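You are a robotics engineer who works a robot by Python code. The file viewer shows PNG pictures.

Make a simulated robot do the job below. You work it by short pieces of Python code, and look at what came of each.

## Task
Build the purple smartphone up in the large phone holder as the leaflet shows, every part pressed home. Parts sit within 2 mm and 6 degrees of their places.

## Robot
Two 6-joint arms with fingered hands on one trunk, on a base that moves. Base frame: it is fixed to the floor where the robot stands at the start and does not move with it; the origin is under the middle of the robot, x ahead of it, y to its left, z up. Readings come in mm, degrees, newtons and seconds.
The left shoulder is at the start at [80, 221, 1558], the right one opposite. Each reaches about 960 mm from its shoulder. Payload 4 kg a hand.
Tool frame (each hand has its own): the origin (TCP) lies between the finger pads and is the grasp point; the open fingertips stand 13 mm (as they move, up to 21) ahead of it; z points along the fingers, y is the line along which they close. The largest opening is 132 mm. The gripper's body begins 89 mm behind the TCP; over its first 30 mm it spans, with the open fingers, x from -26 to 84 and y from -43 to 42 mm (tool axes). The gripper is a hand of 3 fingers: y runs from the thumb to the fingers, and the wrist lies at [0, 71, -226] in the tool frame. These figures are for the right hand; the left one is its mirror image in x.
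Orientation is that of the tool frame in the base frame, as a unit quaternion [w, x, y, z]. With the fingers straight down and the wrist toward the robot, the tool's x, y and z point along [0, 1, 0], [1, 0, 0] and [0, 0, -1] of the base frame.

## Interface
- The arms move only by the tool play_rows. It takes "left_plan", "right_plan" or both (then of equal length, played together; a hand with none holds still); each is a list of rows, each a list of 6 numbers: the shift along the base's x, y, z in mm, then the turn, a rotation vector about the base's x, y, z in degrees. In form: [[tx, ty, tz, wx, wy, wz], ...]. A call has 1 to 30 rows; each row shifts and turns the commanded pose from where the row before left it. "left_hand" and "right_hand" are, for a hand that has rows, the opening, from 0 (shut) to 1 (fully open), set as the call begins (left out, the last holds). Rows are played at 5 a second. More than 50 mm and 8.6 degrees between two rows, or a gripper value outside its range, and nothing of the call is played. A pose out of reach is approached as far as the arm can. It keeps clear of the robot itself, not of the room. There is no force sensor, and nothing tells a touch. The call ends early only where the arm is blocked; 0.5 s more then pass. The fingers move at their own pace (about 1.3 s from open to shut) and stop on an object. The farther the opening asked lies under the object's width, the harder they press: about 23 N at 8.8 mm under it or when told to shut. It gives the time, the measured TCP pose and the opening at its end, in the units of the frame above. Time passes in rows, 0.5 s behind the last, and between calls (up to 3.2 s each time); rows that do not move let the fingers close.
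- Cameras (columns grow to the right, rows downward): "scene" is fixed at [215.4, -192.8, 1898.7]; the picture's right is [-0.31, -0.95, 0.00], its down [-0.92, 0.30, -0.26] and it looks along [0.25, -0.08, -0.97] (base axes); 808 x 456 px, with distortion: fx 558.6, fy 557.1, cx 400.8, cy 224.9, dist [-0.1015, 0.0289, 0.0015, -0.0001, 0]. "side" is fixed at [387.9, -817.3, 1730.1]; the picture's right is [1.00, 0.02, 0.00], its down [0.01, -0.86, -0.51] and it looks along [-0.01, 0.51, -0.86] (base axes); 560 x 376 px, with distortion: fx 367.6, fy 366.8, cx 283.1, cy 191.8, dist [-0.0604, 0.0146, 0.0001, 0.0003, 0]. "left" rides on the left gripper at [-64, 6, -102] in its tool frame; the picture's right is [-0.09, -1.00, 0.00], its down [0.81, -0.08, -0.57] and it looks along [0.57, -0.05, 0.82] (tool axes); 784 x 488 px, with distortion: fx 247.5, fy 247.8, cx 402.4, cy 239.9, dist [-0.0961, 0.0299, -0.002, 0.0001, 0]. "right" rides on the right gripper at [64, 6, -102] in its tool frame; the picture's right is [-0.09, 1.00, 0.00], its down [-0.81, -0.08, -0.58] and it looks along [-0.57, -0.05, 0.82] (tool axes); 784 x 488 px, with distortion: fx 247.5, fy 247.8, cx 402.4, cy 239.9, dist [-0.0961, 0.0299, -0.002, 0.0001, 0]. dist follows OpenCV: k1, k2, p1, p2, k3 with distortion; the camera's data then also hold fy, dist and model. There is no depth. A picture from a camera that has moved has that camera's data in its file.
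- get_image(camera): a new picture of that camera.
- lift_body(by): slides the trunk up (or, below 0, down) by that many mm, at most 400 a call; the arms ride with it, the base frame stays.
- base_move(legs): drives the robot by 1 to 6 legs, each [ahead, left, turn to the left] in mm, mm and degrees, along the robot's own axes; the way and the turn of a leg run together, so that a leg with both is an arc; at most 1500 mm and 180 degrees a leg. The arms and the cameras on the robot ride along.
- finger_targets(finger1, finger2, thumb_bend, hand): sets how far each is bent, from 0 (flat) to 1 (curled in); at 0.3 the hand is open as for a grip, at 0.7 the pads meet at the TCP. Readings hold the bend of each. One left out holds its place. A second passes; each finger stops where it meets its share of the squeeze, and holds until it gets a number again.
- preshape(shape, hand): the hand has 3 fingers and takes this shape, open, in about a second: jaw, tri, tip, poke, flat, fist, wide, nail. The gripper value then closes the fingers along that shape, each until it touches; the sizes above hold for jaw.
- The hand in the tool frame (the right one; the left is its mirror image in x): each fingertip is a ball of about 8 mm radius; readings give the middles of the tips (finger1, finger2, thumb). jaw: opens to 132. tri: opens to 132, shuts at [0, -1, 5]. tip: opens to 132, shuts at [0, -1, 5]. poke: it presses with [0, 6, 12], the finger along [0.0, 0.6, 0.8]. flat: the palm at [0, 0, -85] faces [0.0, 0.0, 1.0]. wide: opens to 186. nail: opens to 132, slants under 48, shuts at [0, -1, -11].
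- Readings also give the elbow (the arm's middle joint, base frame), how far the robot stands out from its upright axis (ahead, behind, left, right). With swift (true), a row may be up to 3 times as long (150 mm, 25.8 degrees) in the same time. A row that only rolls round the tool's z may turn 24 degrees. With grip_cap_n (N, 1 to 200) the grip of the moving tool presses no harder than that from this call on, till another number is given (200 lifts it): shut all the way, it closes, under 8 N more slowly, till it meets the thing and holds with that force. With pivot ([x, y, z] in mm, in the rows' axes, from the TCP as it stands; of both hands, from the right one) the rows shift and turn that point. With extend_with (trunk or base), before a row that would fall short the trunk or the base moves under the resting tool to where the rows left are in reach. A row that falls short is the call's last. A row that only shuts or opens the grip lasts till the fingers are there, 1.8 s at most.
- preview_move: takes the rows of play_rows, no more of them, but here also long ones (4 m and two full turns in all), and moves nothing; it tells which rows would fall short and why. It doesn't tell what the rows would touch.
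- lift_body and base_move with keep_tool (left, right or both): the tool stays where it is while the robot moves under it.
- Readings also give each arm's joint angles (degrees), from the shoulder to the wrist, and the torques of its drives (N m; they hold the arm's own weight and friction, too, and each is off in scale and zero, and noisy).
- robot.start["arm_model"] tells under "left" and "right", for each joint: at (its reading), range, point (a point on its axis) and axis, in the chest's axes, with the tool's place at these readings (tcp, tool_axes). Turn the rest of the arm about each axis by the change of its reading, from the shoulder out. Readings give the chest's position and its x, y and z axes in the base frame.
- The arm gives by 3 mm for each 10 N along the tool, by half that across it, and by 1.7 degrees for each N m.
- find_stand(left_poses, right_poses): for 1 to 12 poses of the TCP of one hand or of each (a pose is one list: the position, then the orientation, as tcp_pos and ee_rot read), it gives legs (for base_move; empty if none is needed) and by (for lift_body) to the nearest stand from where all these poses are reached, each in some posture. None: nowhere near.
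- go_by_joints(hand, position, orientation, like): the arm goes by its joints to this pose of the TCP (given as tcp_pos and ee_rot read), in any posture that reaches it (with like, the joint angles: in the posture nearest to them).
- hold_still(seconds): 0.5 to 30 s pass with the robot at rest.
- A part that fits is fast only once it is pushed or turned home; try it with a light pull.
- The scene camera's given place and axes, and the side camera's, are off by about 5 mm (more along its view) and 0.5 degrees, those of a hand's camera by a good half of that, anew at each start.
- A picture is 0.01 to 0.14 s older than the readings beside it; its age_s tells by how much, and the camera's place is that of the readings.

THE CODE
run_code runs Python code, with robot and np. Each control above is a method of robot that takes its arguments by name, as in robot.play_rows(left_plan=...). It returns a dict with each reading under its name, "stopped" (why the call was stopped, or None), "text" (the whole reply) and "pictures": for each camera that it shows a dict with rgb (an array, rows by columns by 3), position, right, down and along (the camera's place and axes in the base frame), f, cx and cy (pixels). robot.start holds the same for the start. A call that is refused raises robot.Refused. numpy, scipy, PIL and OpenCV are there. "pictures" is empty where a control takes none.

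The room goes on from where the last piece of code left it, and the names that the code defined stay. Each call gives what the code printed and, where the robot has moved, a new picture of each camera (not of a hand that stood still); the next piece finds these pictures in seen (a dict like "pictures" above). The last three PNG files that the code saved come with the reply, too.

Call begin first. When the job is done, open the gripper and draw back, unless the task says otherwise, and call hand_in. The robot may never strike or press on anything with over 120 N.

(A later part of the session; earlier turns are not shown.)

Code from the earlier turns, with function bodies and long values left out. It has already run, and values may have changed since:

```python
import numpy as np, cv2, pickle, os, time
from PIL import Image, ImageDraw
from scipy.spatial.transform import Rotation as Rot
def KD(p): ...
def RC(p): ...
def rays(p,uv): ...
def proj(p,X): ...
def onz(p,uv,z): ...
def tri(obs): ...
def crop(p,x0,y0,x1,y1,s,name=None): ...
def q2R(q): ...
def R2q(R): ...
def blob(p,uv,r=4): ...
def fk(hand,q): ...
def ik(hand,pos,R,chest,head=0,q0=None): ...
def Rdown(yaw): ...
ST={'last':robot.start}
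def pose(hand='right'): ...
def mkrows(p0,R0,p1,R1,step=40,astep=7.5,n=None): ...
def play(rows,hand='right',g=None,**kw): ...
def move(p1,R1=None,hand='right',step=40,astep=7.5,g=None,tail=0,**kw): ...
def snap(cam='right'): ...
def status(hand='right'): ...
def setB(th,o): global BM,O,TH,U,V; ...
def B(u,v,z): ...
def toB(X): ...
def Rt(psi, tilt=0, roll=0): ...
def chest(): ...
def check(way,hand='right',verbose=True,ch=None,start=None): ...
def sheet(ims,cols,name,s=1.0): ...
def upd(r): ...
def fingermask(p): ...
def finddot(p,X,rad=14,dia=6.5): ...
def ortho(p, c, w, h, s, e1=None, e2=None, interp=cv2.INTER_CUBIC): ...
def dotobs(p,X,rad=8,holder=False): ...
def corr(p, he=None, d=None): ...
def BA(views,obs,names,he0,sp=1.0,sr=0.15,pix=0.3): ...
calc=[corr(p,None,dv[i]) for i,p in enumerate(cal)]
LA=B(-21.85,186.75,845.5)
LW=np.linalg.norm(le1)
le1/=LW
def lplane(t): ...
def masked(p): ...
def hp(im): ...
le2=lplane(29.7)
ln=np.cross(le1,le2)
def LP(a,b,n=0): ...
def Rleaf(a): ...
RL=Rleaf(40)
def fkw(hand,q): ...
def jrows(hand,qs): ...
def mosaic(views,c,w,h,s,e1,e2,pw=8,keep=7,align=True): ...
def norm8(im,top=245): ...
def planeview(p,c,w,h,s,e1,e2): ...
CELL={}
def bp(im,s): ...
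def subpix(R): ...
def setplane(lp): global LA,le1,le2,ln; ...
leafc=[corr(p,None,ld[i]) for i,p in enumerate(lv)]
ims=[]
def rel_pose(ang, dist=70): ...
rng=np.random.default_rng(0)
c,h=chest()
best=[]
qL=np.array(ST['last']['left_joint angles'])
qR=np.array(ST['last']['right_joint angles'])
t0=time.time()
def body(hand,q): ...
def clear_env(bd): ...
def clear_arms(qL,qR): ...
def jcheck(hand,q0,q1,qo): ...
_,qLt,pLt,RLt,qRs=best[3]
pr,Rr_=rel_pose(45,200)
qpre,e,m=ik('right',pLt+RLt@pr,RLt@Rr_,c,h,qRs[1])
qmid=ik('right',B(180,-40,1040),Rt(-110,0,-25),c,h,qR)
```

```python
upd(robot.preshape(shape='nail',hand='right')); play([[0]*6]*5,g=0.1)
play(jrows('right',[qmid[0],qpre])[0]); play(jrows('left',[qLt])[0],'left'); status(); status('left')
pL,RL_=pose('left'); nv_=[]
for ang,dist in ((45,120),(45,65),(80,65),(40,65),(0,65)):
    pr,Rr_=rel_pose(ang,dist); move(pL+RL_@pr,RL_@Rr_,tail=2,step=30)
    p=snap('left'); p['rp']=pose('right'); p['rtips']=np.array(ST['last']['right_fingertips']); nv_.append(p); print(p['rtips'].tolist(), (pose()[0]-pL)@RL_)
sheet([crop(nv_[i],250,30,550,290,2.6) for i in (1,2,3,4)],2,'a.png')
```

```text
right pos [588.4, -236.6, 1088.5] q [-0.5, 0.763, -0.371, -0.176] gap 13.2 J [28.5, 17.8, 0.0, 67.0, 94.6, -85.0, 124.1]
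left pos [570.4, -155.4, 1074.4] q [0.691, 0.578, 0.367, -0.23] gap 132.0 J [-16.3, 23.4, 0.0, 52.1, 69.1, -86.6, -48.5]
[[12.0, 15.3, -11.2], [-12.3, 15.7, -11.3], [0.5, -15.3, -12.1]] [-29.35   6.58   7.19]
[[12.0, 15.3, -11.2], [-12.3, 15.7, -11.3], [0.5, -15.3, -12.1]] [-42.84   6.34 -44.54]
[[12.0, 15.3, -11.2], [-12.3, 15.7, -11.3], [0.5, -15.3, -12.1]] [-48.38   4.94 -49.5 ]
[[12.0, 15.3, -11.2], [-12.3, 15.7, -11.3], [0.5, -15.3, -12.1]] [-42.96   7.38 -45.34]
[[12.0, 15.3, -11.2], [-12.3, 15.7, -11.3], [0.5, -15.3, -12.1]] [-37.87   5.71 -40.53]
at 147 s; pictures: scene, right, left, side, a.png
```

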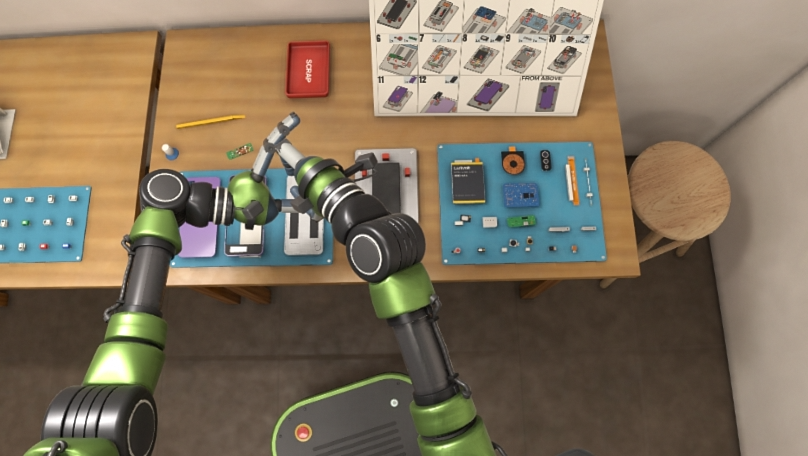

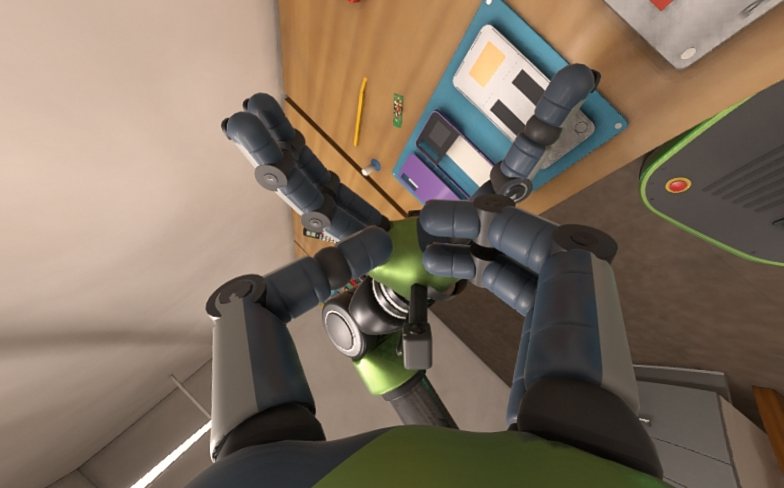

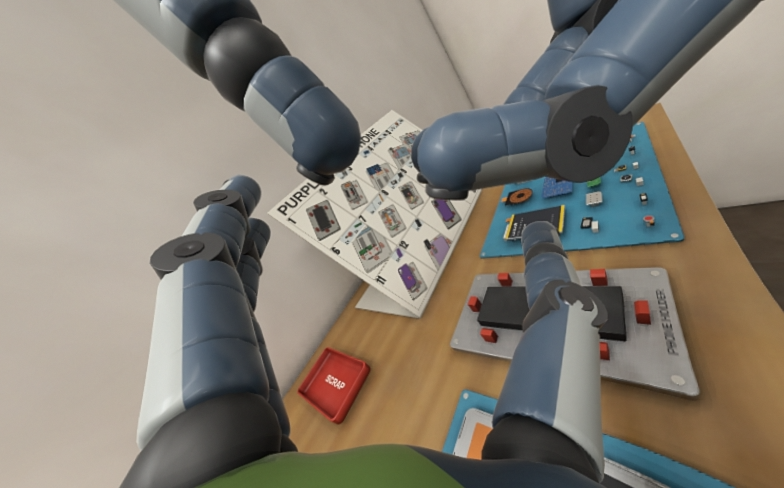

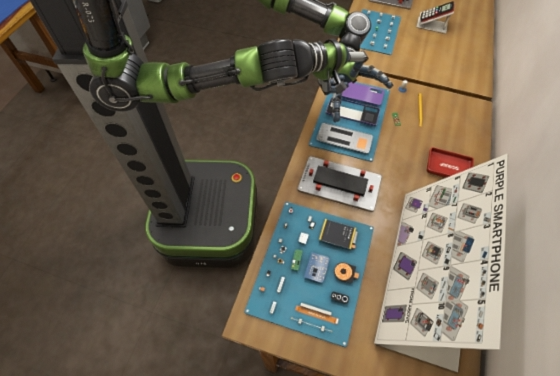

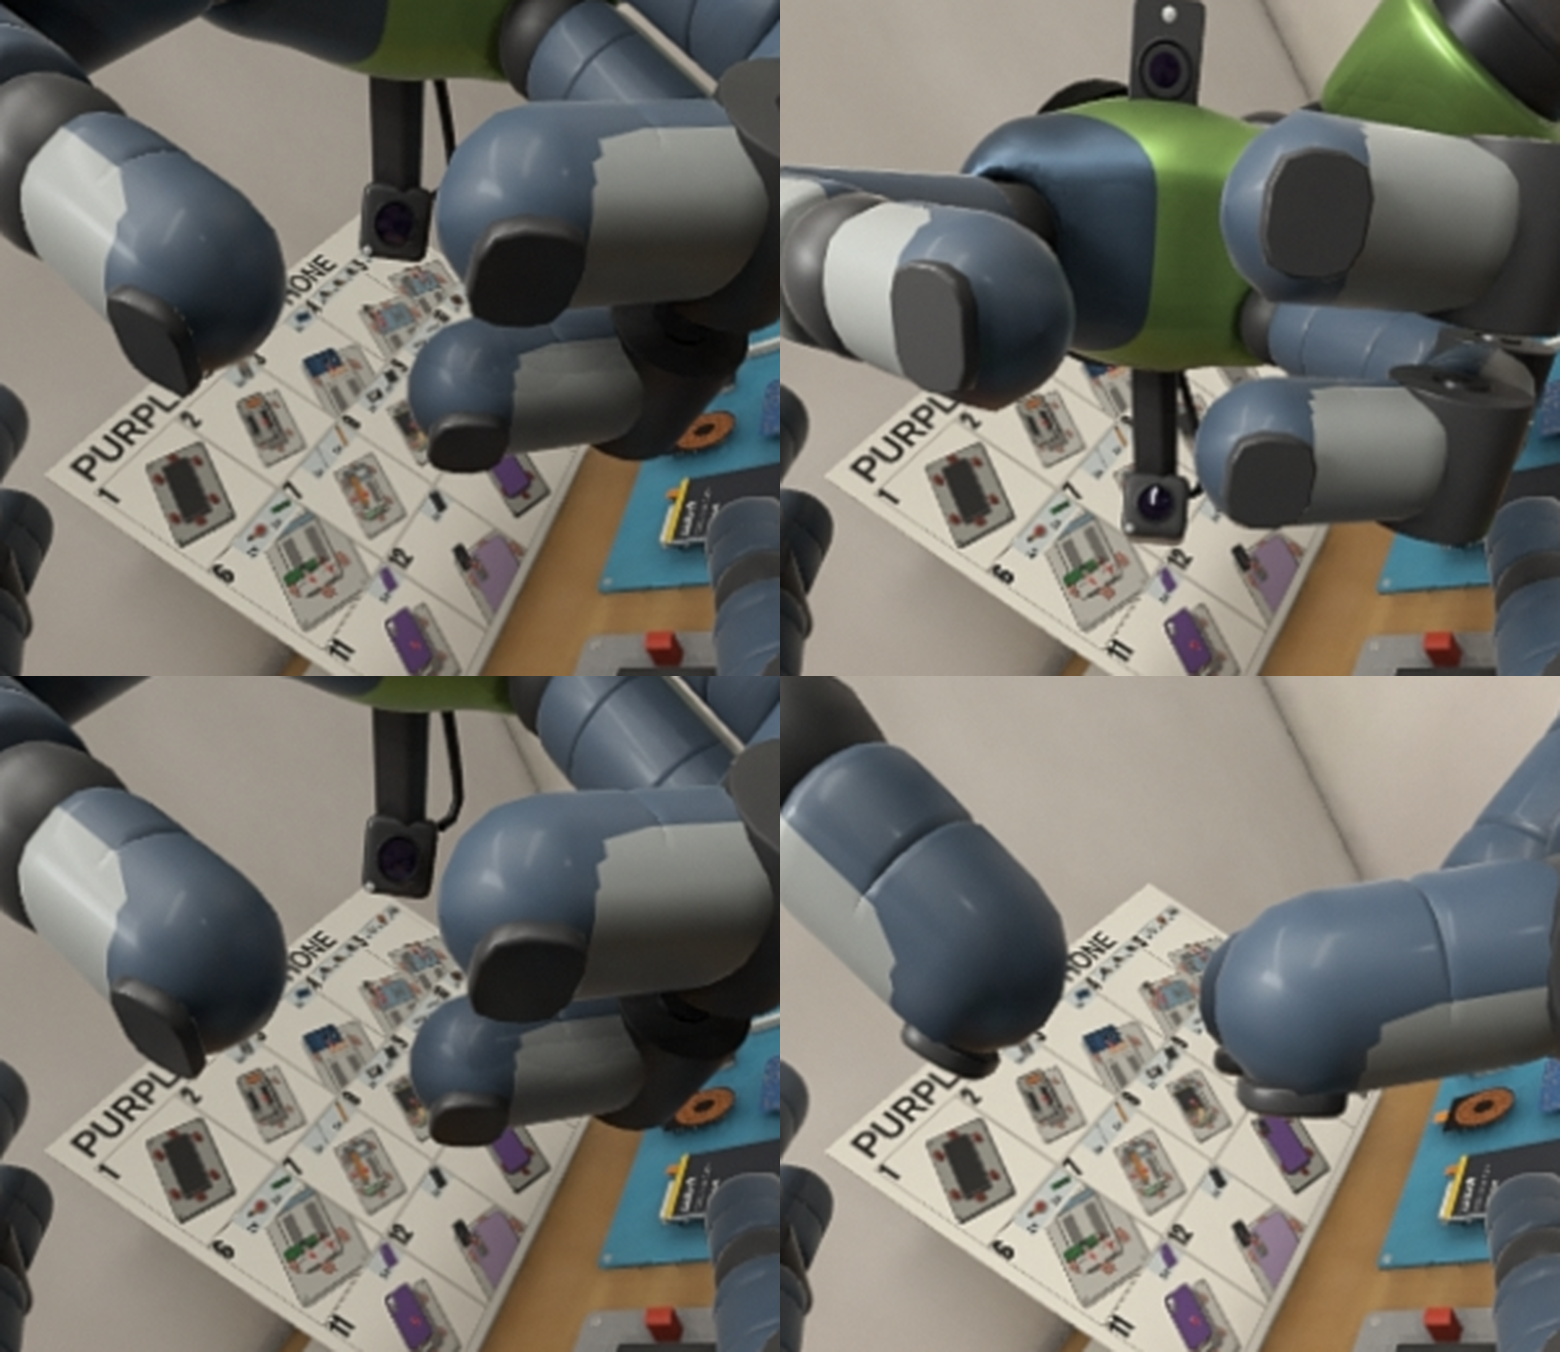

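```python
p0,R0=pose(); move(p0-R0[:,2]*18,tail=1)
def sideview(lbl):
    p=snap('left'); tp,Rr_=pose('right'); tips=np.array(ST['last']['right_fingertips'])
    print(lbl,ST['last']['right_finger_gap'],tips.tolist(),ST['last']['right_bend'])
    im=ortho(p,tp+Rr_@np.array([-4,0,-15.]),130,80,4,Rr_[:,1],-Rr_[:,2]); im=np.ascontiguousarray(im)
    cv2.putText(im,lbl,(5,20),0,0.7,(255,0,0),2); p['rp']=(tp,Rr_); p['rtips']=tips; SV[lbl]=p
    return im
SV={};ims=[]
for g in (0.22,0.36):
    play([[0]*6]*4,g=g); ims.append(sideview(f'nail{g}'))
play([[0]*6]*4,g=0.45); ims.append(sideview('nail0.45'))
for sh in ('jaw','tip'):
    upd(robot.preshape(shape=sh,hand='right'))
    for g in (0.55,0.25,0.08):
        play([[0]*6]*5,g=g); ims.append(sideview(f'{sh}{g}'))
sheet(ims,3,'a.png')
```

```text
nail0.22 29.2 [[12.0, 22.2, -10.7], [-11.7, 21.9, -10.9], [-0.2, -22.6, -11.6]] [0.66, 0.66, 0.48]
nail0.36 47.9 [[11.2, 31.4, -10.5], [-11.5, 31.6, -10.9], [0.5, -33.3, -12.0]] [0.59, 0.59, 0.48]
nail0.45 59.5 [[12.6, 37.9, -3.2], [-12.1, 38.0, -4.2], [-0.3, -39.1, -3.8]] [0.53, 0.53, 0.48]
jaw0.55 72.7 [[11.9, 44.3, 5.4], [-12.5, 43.8, 5.0], [0.3, -44.5, 4.1]] [0.48, 0.48, 0.48]
jaw0.25 32.8 [[12.3, 24.9, 6.2], [-11.6, 24.6, 5.9], [0.3, -26.1, 4.3]] [0.6, 0.6, 0.6]
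jaw0.08 9.7 [[11.4, 13.8, 4.5], [-12.9, 13.3, 5.0], [0.0, -14.6, 4.0]] [0.67, 0.67, 0.67]
tip0.55 71.6 [[12.0, 44.4, 5.0], [-12.2, 43.7, 5.3], [-0.3, -45.5, 3.9]] [0.48, 0.48, 0.48]
tip0.25 32.4 [[11.4, 25.1, 5.1], [-11.4, 24.6, 5.3], [0.0, -24.8, 4.3]] [0.6, 0.6, 0.6]
tip0.08 10.4 [[11.5, 13.1, 4.6], [-11.2, 13.0, 5.5], [-0.8, -15.4, 3.9]] [0.67, 0.67, 0.67]
at 166 s; pictures: scene, right, side, a.png
```

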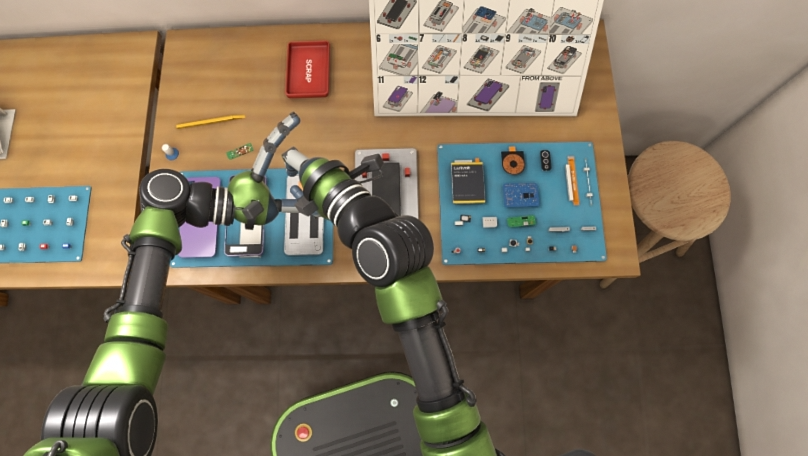

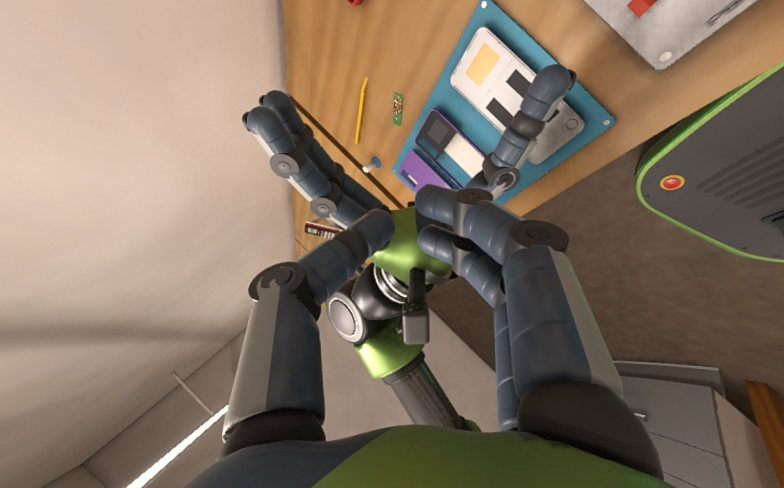

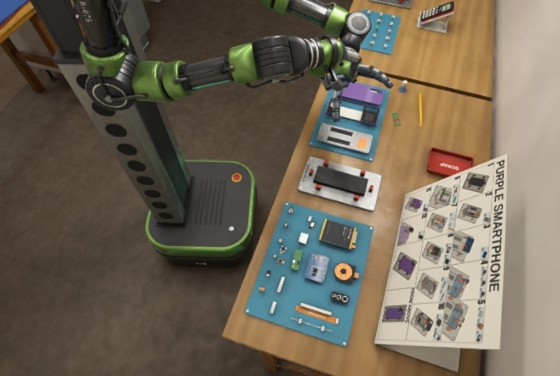

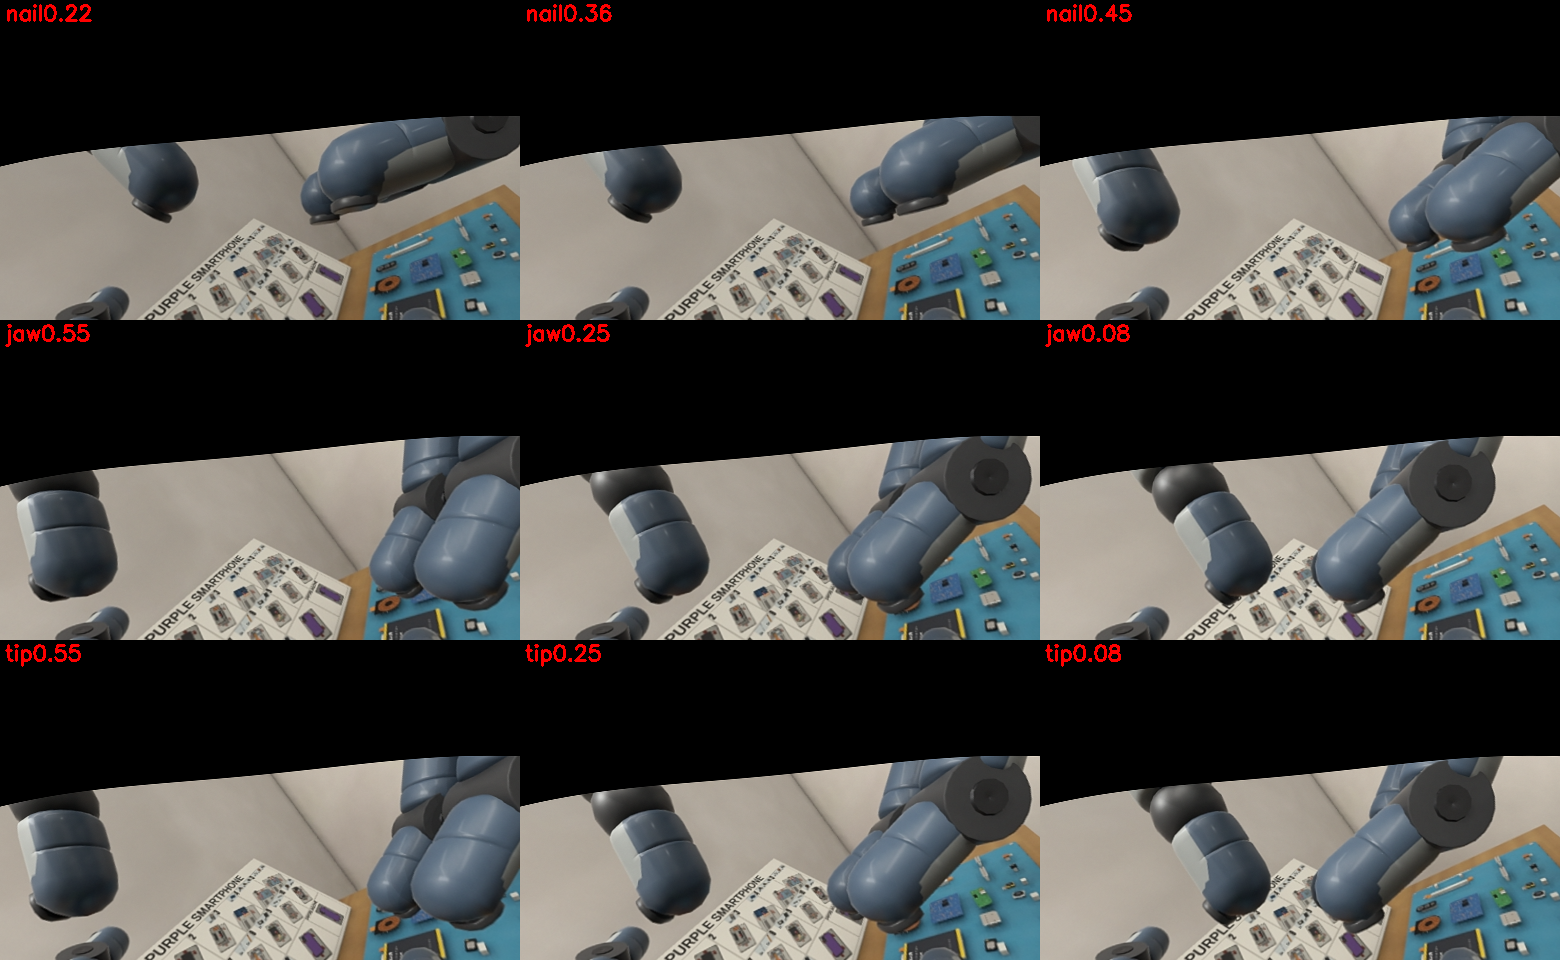

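```python
ims=[]
p0,R0=pose(); move(p0+R0[:,2]*6,tail=1)
upd(robot.preshape(shape='nail',hand='right')); play([[0]*6]*5,g=0.2)
def ft(hand='right',**k): return upd(robot.finger_targets(hand=hand,**k))
r=ft(finger2=0.5); ims.append(sideview('nail f2 .5'))
r=ft(finger1=0.68,thumb_bend=0.52); ims.append(sideview('f1 .68 th .52'))
r=ft(finger1=0.75,thumb_bend=0.68); ims.append(sideview('f1 .75 th .68'))
print(r['text'])
r=ft(finger1=0.6,thumb_bend=0.6,finger2=0.9); ims.append(sideview('f1 .6 th .6 f2 .9'))
upd(robot.preshape(shape='poke',hand='right')); ims.append(sideview('poke'))
upd(robot.preshape(shape='fist',hand='right')); ims.append(sideview('fist'))
sheet([i[80:] for i in ims],3,'a.png')
```

```text
nail f2 .5 30.1 [[12.3, 20.8, -11.4], [-11.7, 35.6, 3.0], [0.1, -21.4, -11.9]] [0.67, 0.54, 0.48]
f1 .68 th .52 30.7 [[11.8, 5.7, 0.2], [-12.2, 40.0, 4.9], [-0.1, -37.9, 4.3]] [0.72, 0.51, 0.52]
f1 .75 th .68 2.6 [[11.3, 0.4, -1.8], [-12.2, 40.0, 4.9], [-0.8, -12.8, 3.7]] [0.75, 0.51, 0.68]
time: 173.8
left_tcp_pos: [569.6, -156.1, 1074.7]
left_ee_rot: [0.691, 0.579, 0.367, -0.23]
left_finger_gap: 132.0
left_shape: jaw
left_bend: [0.3, 0.3, 0.3]
left_fingertips: [[-12.0, 73.6, 4.8], [13.0, 74.0, 4.8], [-0.1, -74.7, 3.6]]
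left_joint angles: [-16.3, 23.6, 0.0, 51.8, 69.0, -86.6, -48.6]
left_joint torques: [0.39, 17.63, 0.19, 7.51, 0.77, -0.04, -0.43]
left_elbow: [252.8, 168.7, 1230.1]
right_tcp_pos: [534.2, -122.5, 1113.8]
right_ee_rot: [-0.32, 0.77, -0.537, 0.128]
right_finger_gap: 2.6
right_shape: fingers
right_bend: [0.75, 0.51, 0.68]
right_fingertips: [[11.3, 0.4, -1.8], [-12.2, 40.0, 4.9], [-0.8, -12.8, 3.7]]
right_joint angles: [-0.8, -15.4, 0.0, 121.1, 43.8, -35.2, 145.8]
right_joint torques: [1.17, 5.34, -0.35, 7.69, 0.22, 0.49, 0.05]
right_elbow: [17.3, -224.0, 1184.7]
trunk travel left (down, up): [-811.0, 29.0]
robot x, y, heading: [0.0, 0.5, -0.3]
stands out: [646.0, 290.0, 309.0, 294.0]
chest position: [3.3, -1.0, 1558.8]
chest axes: [[1.0, 0.0, -0.002], [0.0, 1.0, 0.0004], [0.002, -0.0004, 1.0]]
f1 .6 th .6 f2 .9 36.4 [[12.8, 23.6, 4.9], [-12.0, -12.3, -15.1], [-0.6, -25.4, 4.7]] [0.6, 0.84, 0.61]
poke 0.0 [[11.7, 13.9, -19.7], [-12.0, 8.7, -21.3], [0.3, 26.8, -12.7]] [0.74, 0.77, 0.7]
fist 0.0 [[12.2, -34.5, -75.3], [-11.8, -35.8, -75.2], [0.0, 0.3, 7.2]] [1.0, 1.0, 0.7]
at 178 s; pictures: scene, right, side, a.png
```

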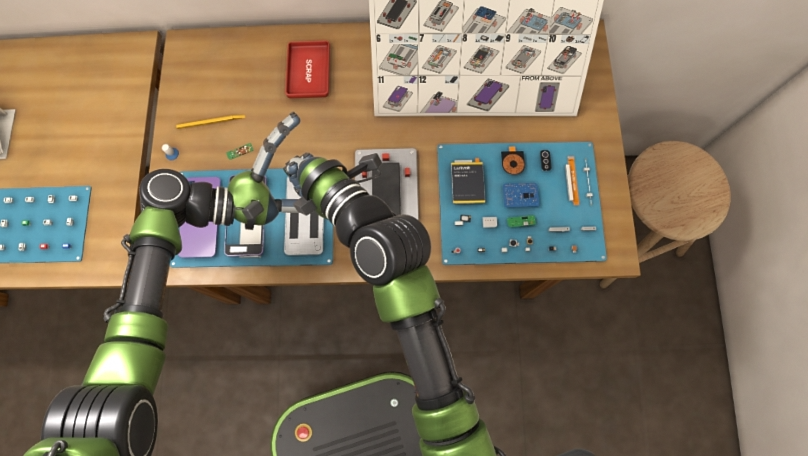

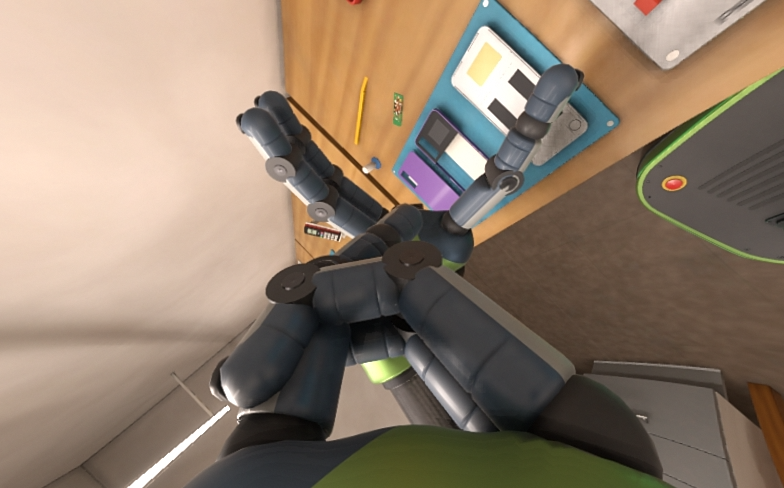

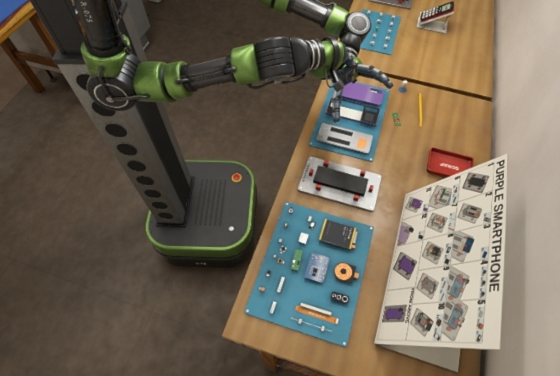

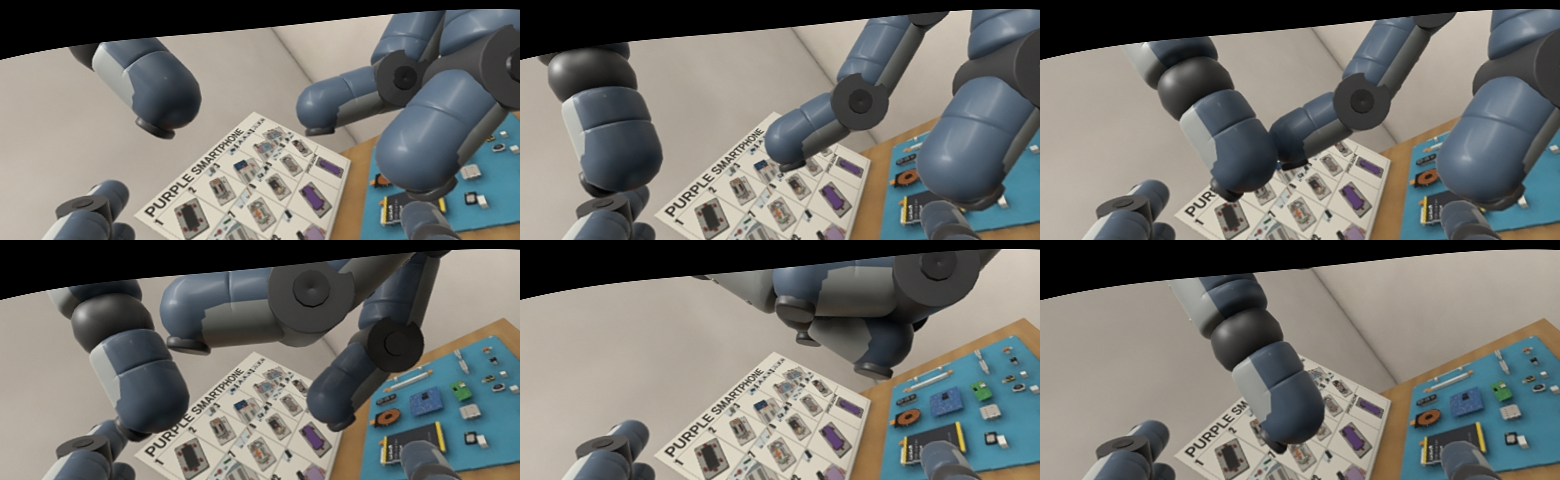

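```python
p0,R0=pose(); move(p0-R0[:,2]*30+R0[:,0]*20)
upd(robot.preshape(shape='jaw',hand='right'))
qL=ST['last']['left_joint angles']; qR=ST['last']['right_joint angles']
qL1=[10,20,0,75,50,-90,-20]; qR1=[15,5,0,100,30,-95,100]
print(jcheck('left',qL,qL1,qR),jcheck('right',qR,qR1,qL1),fkw('left',qL1)[0],fkw('right',qR1)[0], ST['last']['right_fingertips'])
print([int(clear_arms(np.array(qL)+(np.array(qL1)-qL)*t,qR)) for t in np.linspace(0,1,10)])
print(jrows('left',[qL1])[1].round()[:4])
tgt=B(0,-530,0); print(tgt, ST['last']['robot x, y, heading'])
```

```text
[168. 263.  37.] [138. 230. 248.] [ 707.07  142.23 1104.26] [ 510.93 -303.66 1009.31] [[11.6, -45.3, -30.2], [-11.7, -45.3, -29.5], [0.0, -32.9, 14.2]]
[36, 52, 76, 105, 132, 153, 175, 200, 229, 260]
[[-135.    7. 1080.]
 [-168.   19. 1082.]
 [-202.   29. 1084.]
 [-238.   37. 1086.]]
[  36.51 -101.51    0.  ] [0.0, 0.5, -0.3]
at 181 s; pictures: scene, right, side
```

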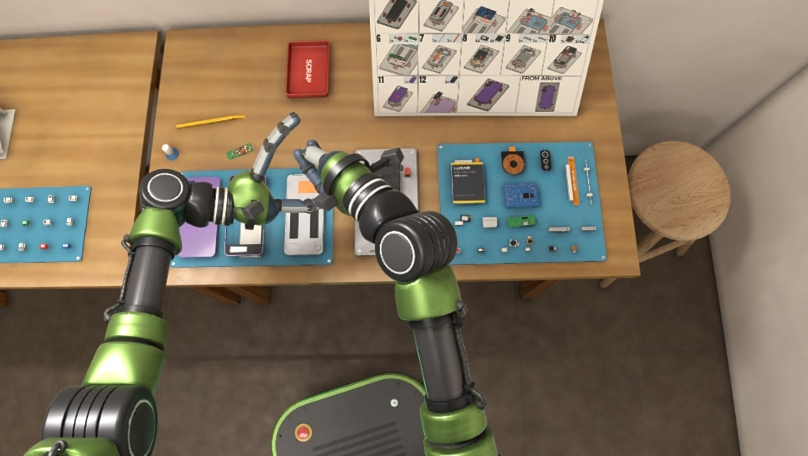

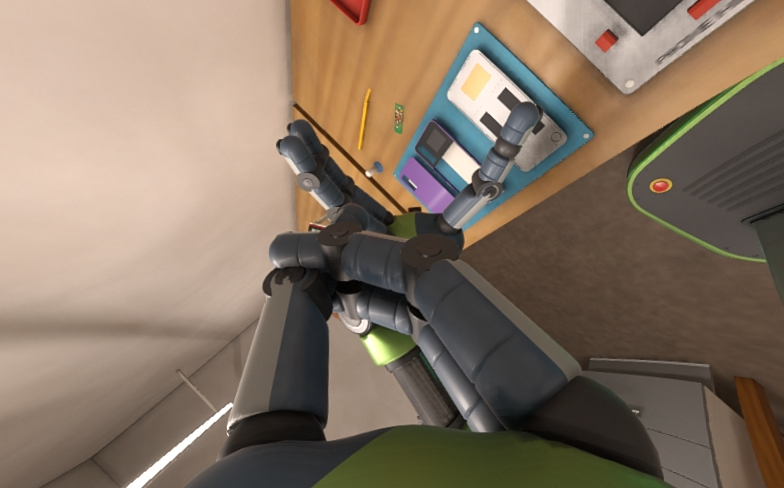

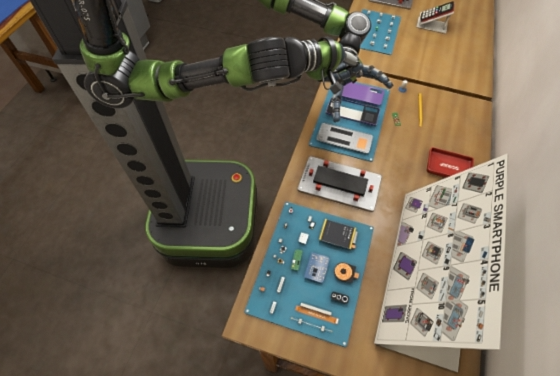

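```python
upd(robot.hold_still(seconds=2.0)); print(ST['last']['right_fingertips'])
play(jrows('left',[qL1])[0],'left'); play(jrows('right',[qR1])[0],g=1.0); print(ST['last']['right_fingertips'])
r=upd(robot.base_move(legs=[[37,-102,0],[0,0,-16.6]]))
print(ST['last']['robot x, y, heading'],chest(),toB(chest()[0])); status(); status('left')
print(toB(pose()[0]),toB(pose('left')[0]))
```

```text
[[12.2, -43.9, -26.5], [-11.1, -43.8, -26.7], [-0.1, -27.8, 12.7]]
[[12.2, -42.9, -26.9], [-12.0, -42.7, -27.0], [-0.4, -27.2, 12.9]]
[37.6, -101.6, -16.5] (array([  42. , -102.1, 1558.3]), np.float64(-16.630098162753843)) [  -1.03 -524.57 1558.3 ]
right pos [442.4, -541.1, 1005.2] q [0.095, 0.94, -0.327, 0.021] gap 0.0 J [14.9, 5.0, 0.0, 100.0, 29.8, -94.6, 99.9]
left pos [755.0, -169.0, 1100.6] q [0.602, 0.61, 0.511, -0.062] gap 132.0 J [10.0, 19.6, 0.0, 75.4, 50.2, -90.0, -20.1]
[ 302.8   -13.95 1005.2 ] [-144.04  177.13 1100.6 ]
at 195 s; pictures: scene, right, left, side
```

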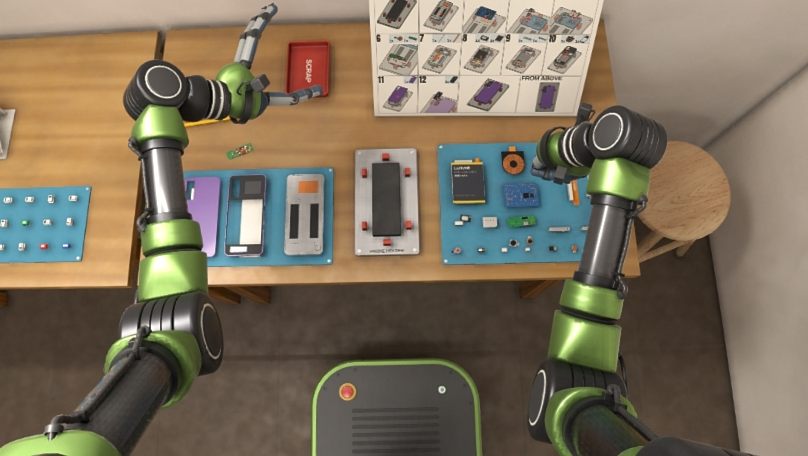

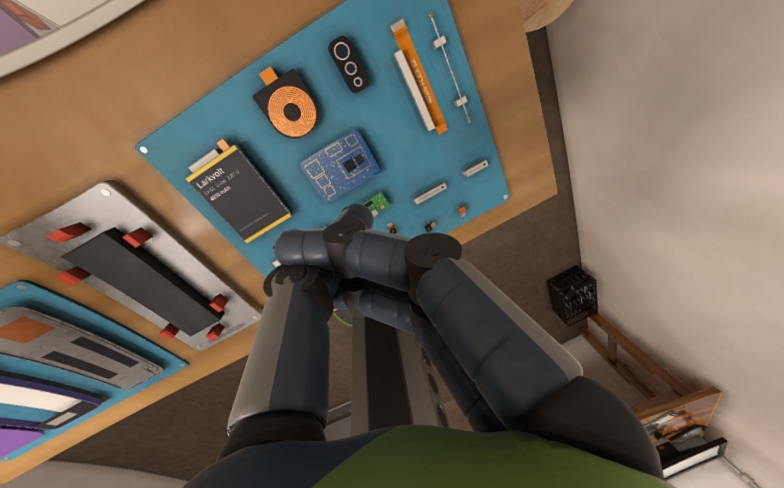

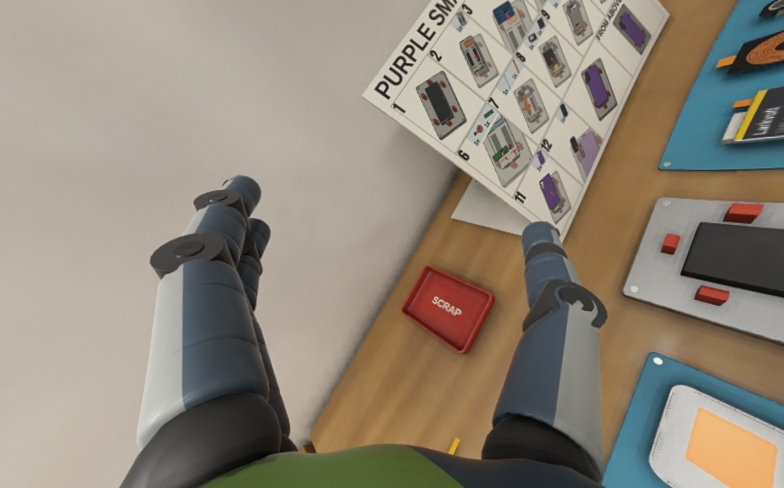

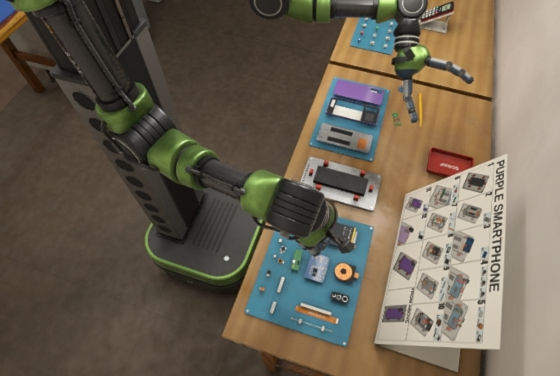

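```python
def tips(hand='right'): 
    r=ST['last']; print(r[hand+'_shape'],r[hand+'_finger_gap'],r[hand+'_fingertips'],r[hand+'_bend'])
ft(finger1=1.0,finger2=1.0); tips()
upd(robot.hold_still(seconds=1.0)); tips()
ft(thumb_bend=0.1); tips(); upd(robot.hold_still(seconds=1.0)); tips()
if ST['last']['right_fingertips'][2][1]<-65:
    ft(finger1=0.3,finger2=0.3); upd(robot.hold_still(seconds=1.5)); tips()
```

```text
fingers 33.9 [[11.7, -44.5, -31.7], [-13.0, -43.8, -32.1], [0.5, -29.0, 13.6]] [0.98, 0.98, 0.7]
fingers 34.3 [[11.7, -44.5, -31.7], [-13.0, -43.8, -32.1], [0.5, -29.0, 13.6]] [0.98, 0.98, 0.7]
fingers 35.0 [[11.4, -39.9, -33.1], [-12.2, -39.9, -32.2], [-0.1, -22.9, 12.7]] [0.98, 0.98, 0.7]
fingers 35.4 [[12.1, -38.3, -32.8], [-12.6, -38.1, -32.1], [-0.3, -23.0, 14.6]] [0.98, 0.97, 0.3]
at 202 s; pictures: scene, right, side
```

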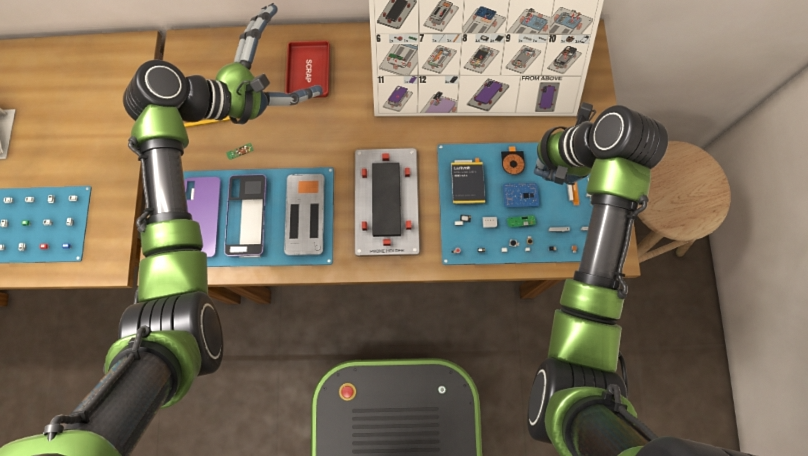

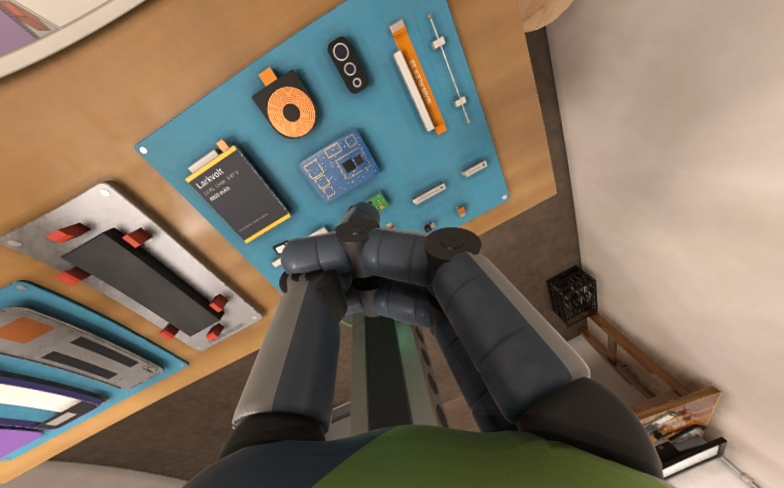

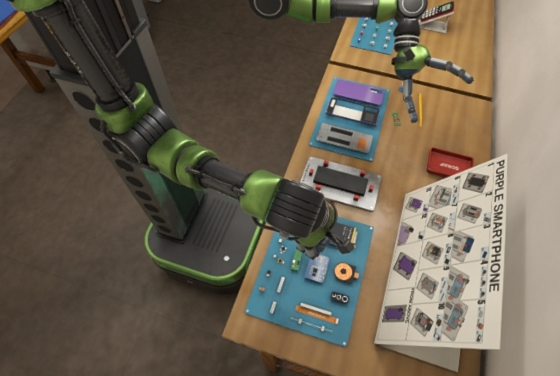

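```python
upd(robot.preshape(shape='fist',hand='right')); upd(robot.hold_still(seconds=1.0)); tips()
ft(thumb_bend=0.1); tips(); upd(robot.hold_still(seconds=1.5)); tips()
if ST['last']['right_fingertips'][2][1]<-65:
    ft(finger1=0.3,finger2=0.3); upd(robot.hold_still(seconds=1.5)); tips()
```

```text
fist 0.2 [[12.5, -35.5, -74.5], [-12.5, -33.9, -74.7], [-0.1, -0.9, 7.7]] [1.0, 1.0, 0.7]
fingers 86.2 [[12.5, -36.4, -88.0], [-11.5, -36.9, -88.4], [-0.2, -78.8, 3.3]] [1.0, 1.0, 0.1]
fingers 86.3 [[11.5, -35.2, -89.1], [-12.5, -37.5, -89.3], [0.2, -95.0, -5.8]] [1.0, 1.0, 0.03]
fingers 78.6 [[12.5, -40.4, -83.3], [-11.6, -44.0, -81.7], [-0.5, -91.6, -3.7]] [1.0, 1.0, 0.04]
at 210 s; pictures: scene, right, side
```

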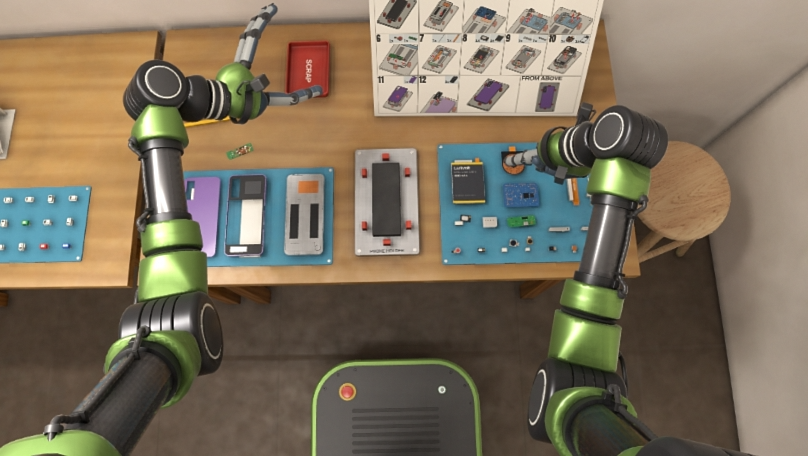

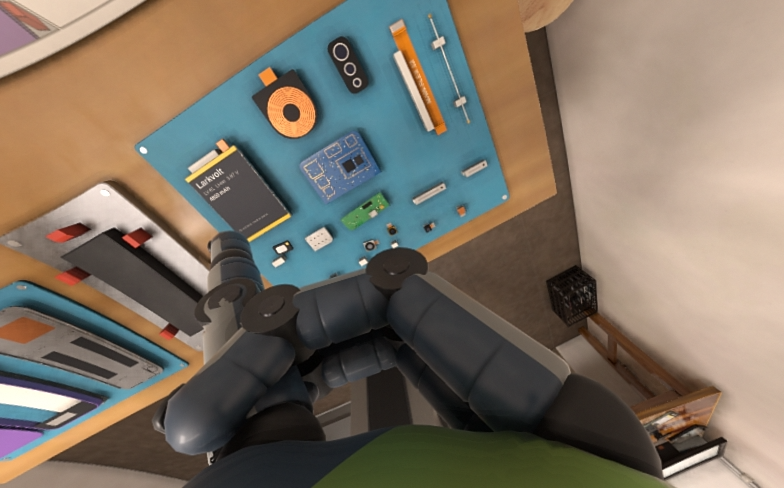

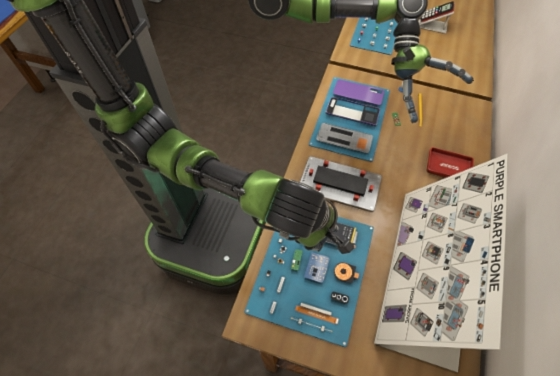

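```python
upd(robot.hold_still(seconds=2)); tips()
upd(robot.preshape(shape='wide',hand='right')); tips(); upd(robot.hold_still(seconds=2)); tips()
```

```text
fingers 78.5 [[12.5, -40.4, -83.3], [-11.6, -44.0, -81.7], [-0.5, -91.6, -3.7]] [1.0, 1.0, 0.04]
wide 58.4 [[11.4, -45.3, -78.2], [-11.6, -45.6, -76.8], [0.0, -82.8, 1.8]] [1.0, 1.0, 0.15]
wide 58.4 [[11.4, -45.3, -78.2], [-11.6, -45.6, -76.8], [0.0, -82.8, 1.8]] [1.0, 1.0, 0.15]
at 216 s; pictures: scene, right, side
```

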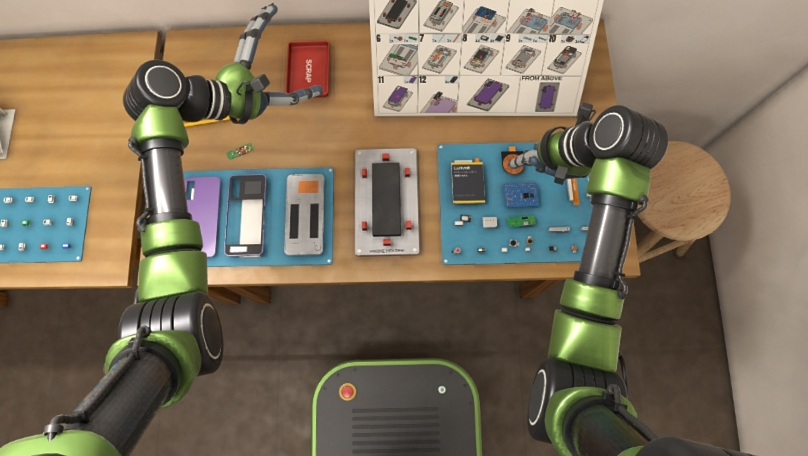

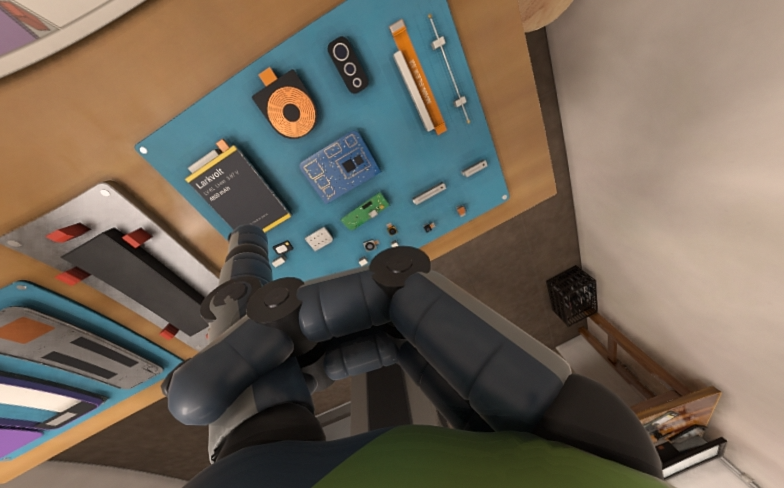

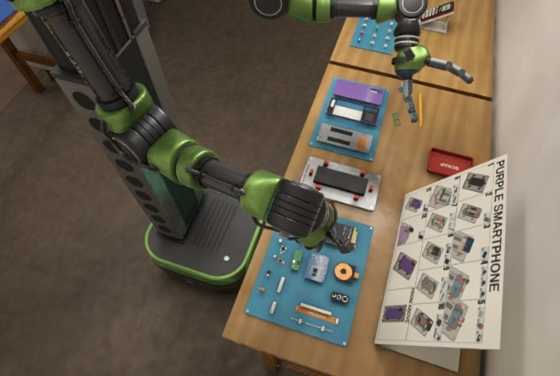

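```python
def ontool(p,uv,x):
    d=rays(p,uv)[0]@p['Rt']; o=(p['position']-p['tcp'])@p['Rt']; return o+d*(x-o[0])/d[0]
p=corr(snap())
for nm,uv,x in (('f PIP',(400,262),22),('f DIP',(276,295),21),('f tip',(198,395),12),('th knuckle',(228,298),10),('th base',(265,440),0),('f base',(600,440),12)): print(nm,ontool(p,uv,x))
p0=calc[3]
for nm,uv,x in (('open th knuckle',(237,292),10),('f PIP',(605,245),22),('f DIP',(578,196),21)): print(nm,ontool(p0,uv,x))
tp,Rr_=p['tcp'],p['Rt']
g=p['rgb'].astype(float); q=dict(p); q['rgb']=(255*(g/255)**0.55).astype(np.uint8)
im=ortho(q,tp+Rr_@np.array([6,0,-45.]),200,130,5,Rr_[:,1],Rr_[:,2]); Image.fromarray(im).save('a.png')
```

```text
f PIP [ 22.   -1.5 -50.8]
f DIP [ 21.   -33.14 -59.26]
f tip [ 12.   -46.8  -79.65]
th knuckle [ 10.   -59.46 -48.91]
th base [  0.   -34.42 -84.5 ]
f base [ 12.    31.25 -89.14]
open th knuckle [ 10.   -57.67 -46.3 ]
f PIP [ 22.    57.17 -50.19]
f DIP [ 21.    68.34 -18.41]
at 218 s; pictures: a.png
```

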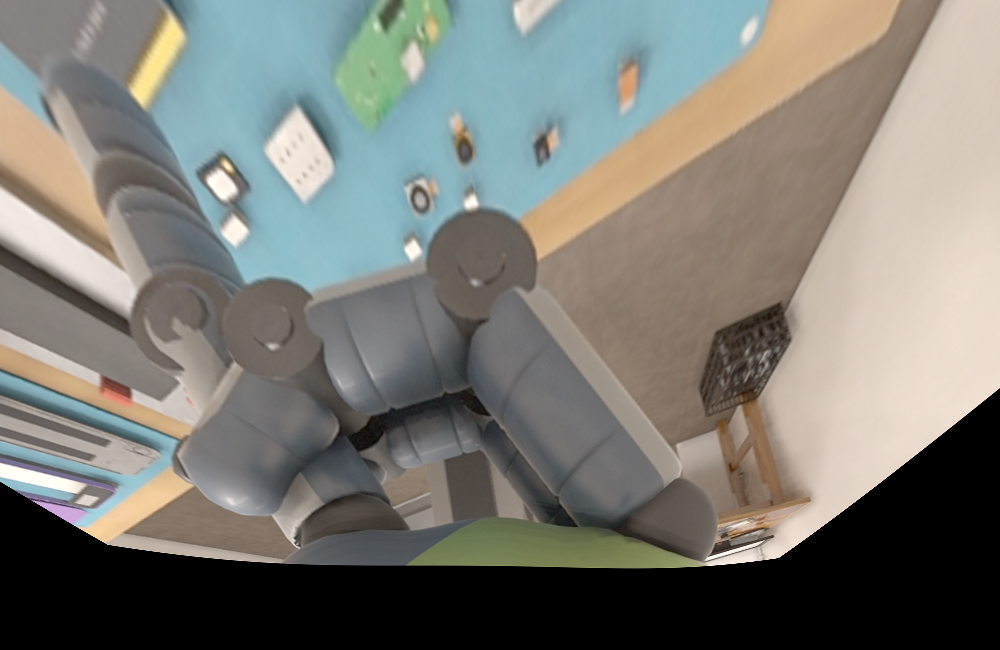

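```python
ft(thumb_bend=0.9,finger1=0.2,finger2=0.2); tips()
for i in range(2):
    upd(robot.hold_still(seconds=1.5)); tips()
```

```text
fingers 70.5 [[11.6, -37.3, -74.8], [-11.4, -38.1, -74.1], [0.4, -9.8, 5.3]] [1.0, 1.0, 0.7]
fingers 64.2 [[12.4, -32.6, -74.6], [-12.1, -33.2, -73.4], [0.5, 14.2, -11.2]] [1.0, 1.0, 0.88]
fingers 64.2 [[12.4, -32.6, -74.6], [-12.1, -33.2, -73.4], [-0.4, 14.2, -12.0]] [1.0, 1.0, 0.88]
at 224 s; pictures: scene, right, side
```

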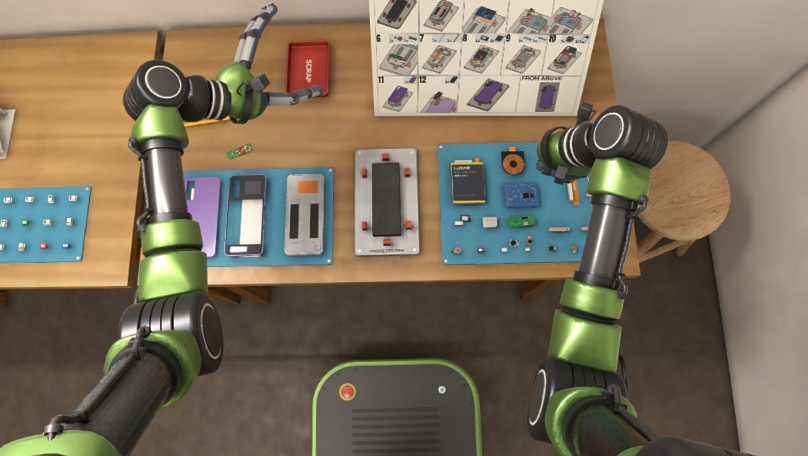

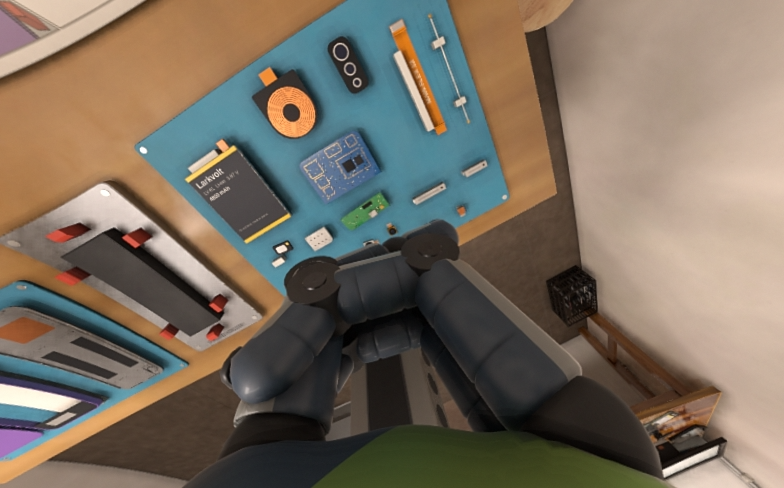

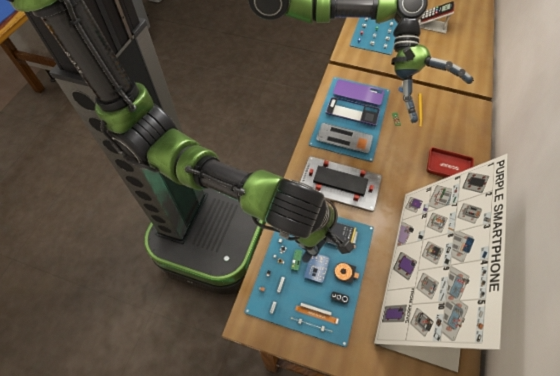

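```python
upd(robot.preshape(shape='poke',hand='right')); tips()
for i in range(2):
    upd(robot.hold_still(seconds=1.5)); tips()
```

```text
poke 0.0 [[11.8, -23.1, -55.8], [-11.3, -23.2, -54.2], [0.1, 24.7, -5.3]] [1.0, 1.0, 0.7]
poke 0.0 [[11.8, -23.1, -55.8], [-12.3, -22.2, -53.3], [0.1, 24.7, -5.3]] [1.0, 1.0, 0.7]
poke 0.0 [[11.8, -23.1, -55.8], [-12.3, -22.2, -53.3], [-0.6, 24.6, -5.2]] [1.0, 1.0, 0.7]
at 229 s; pictures: scene, right, side
```

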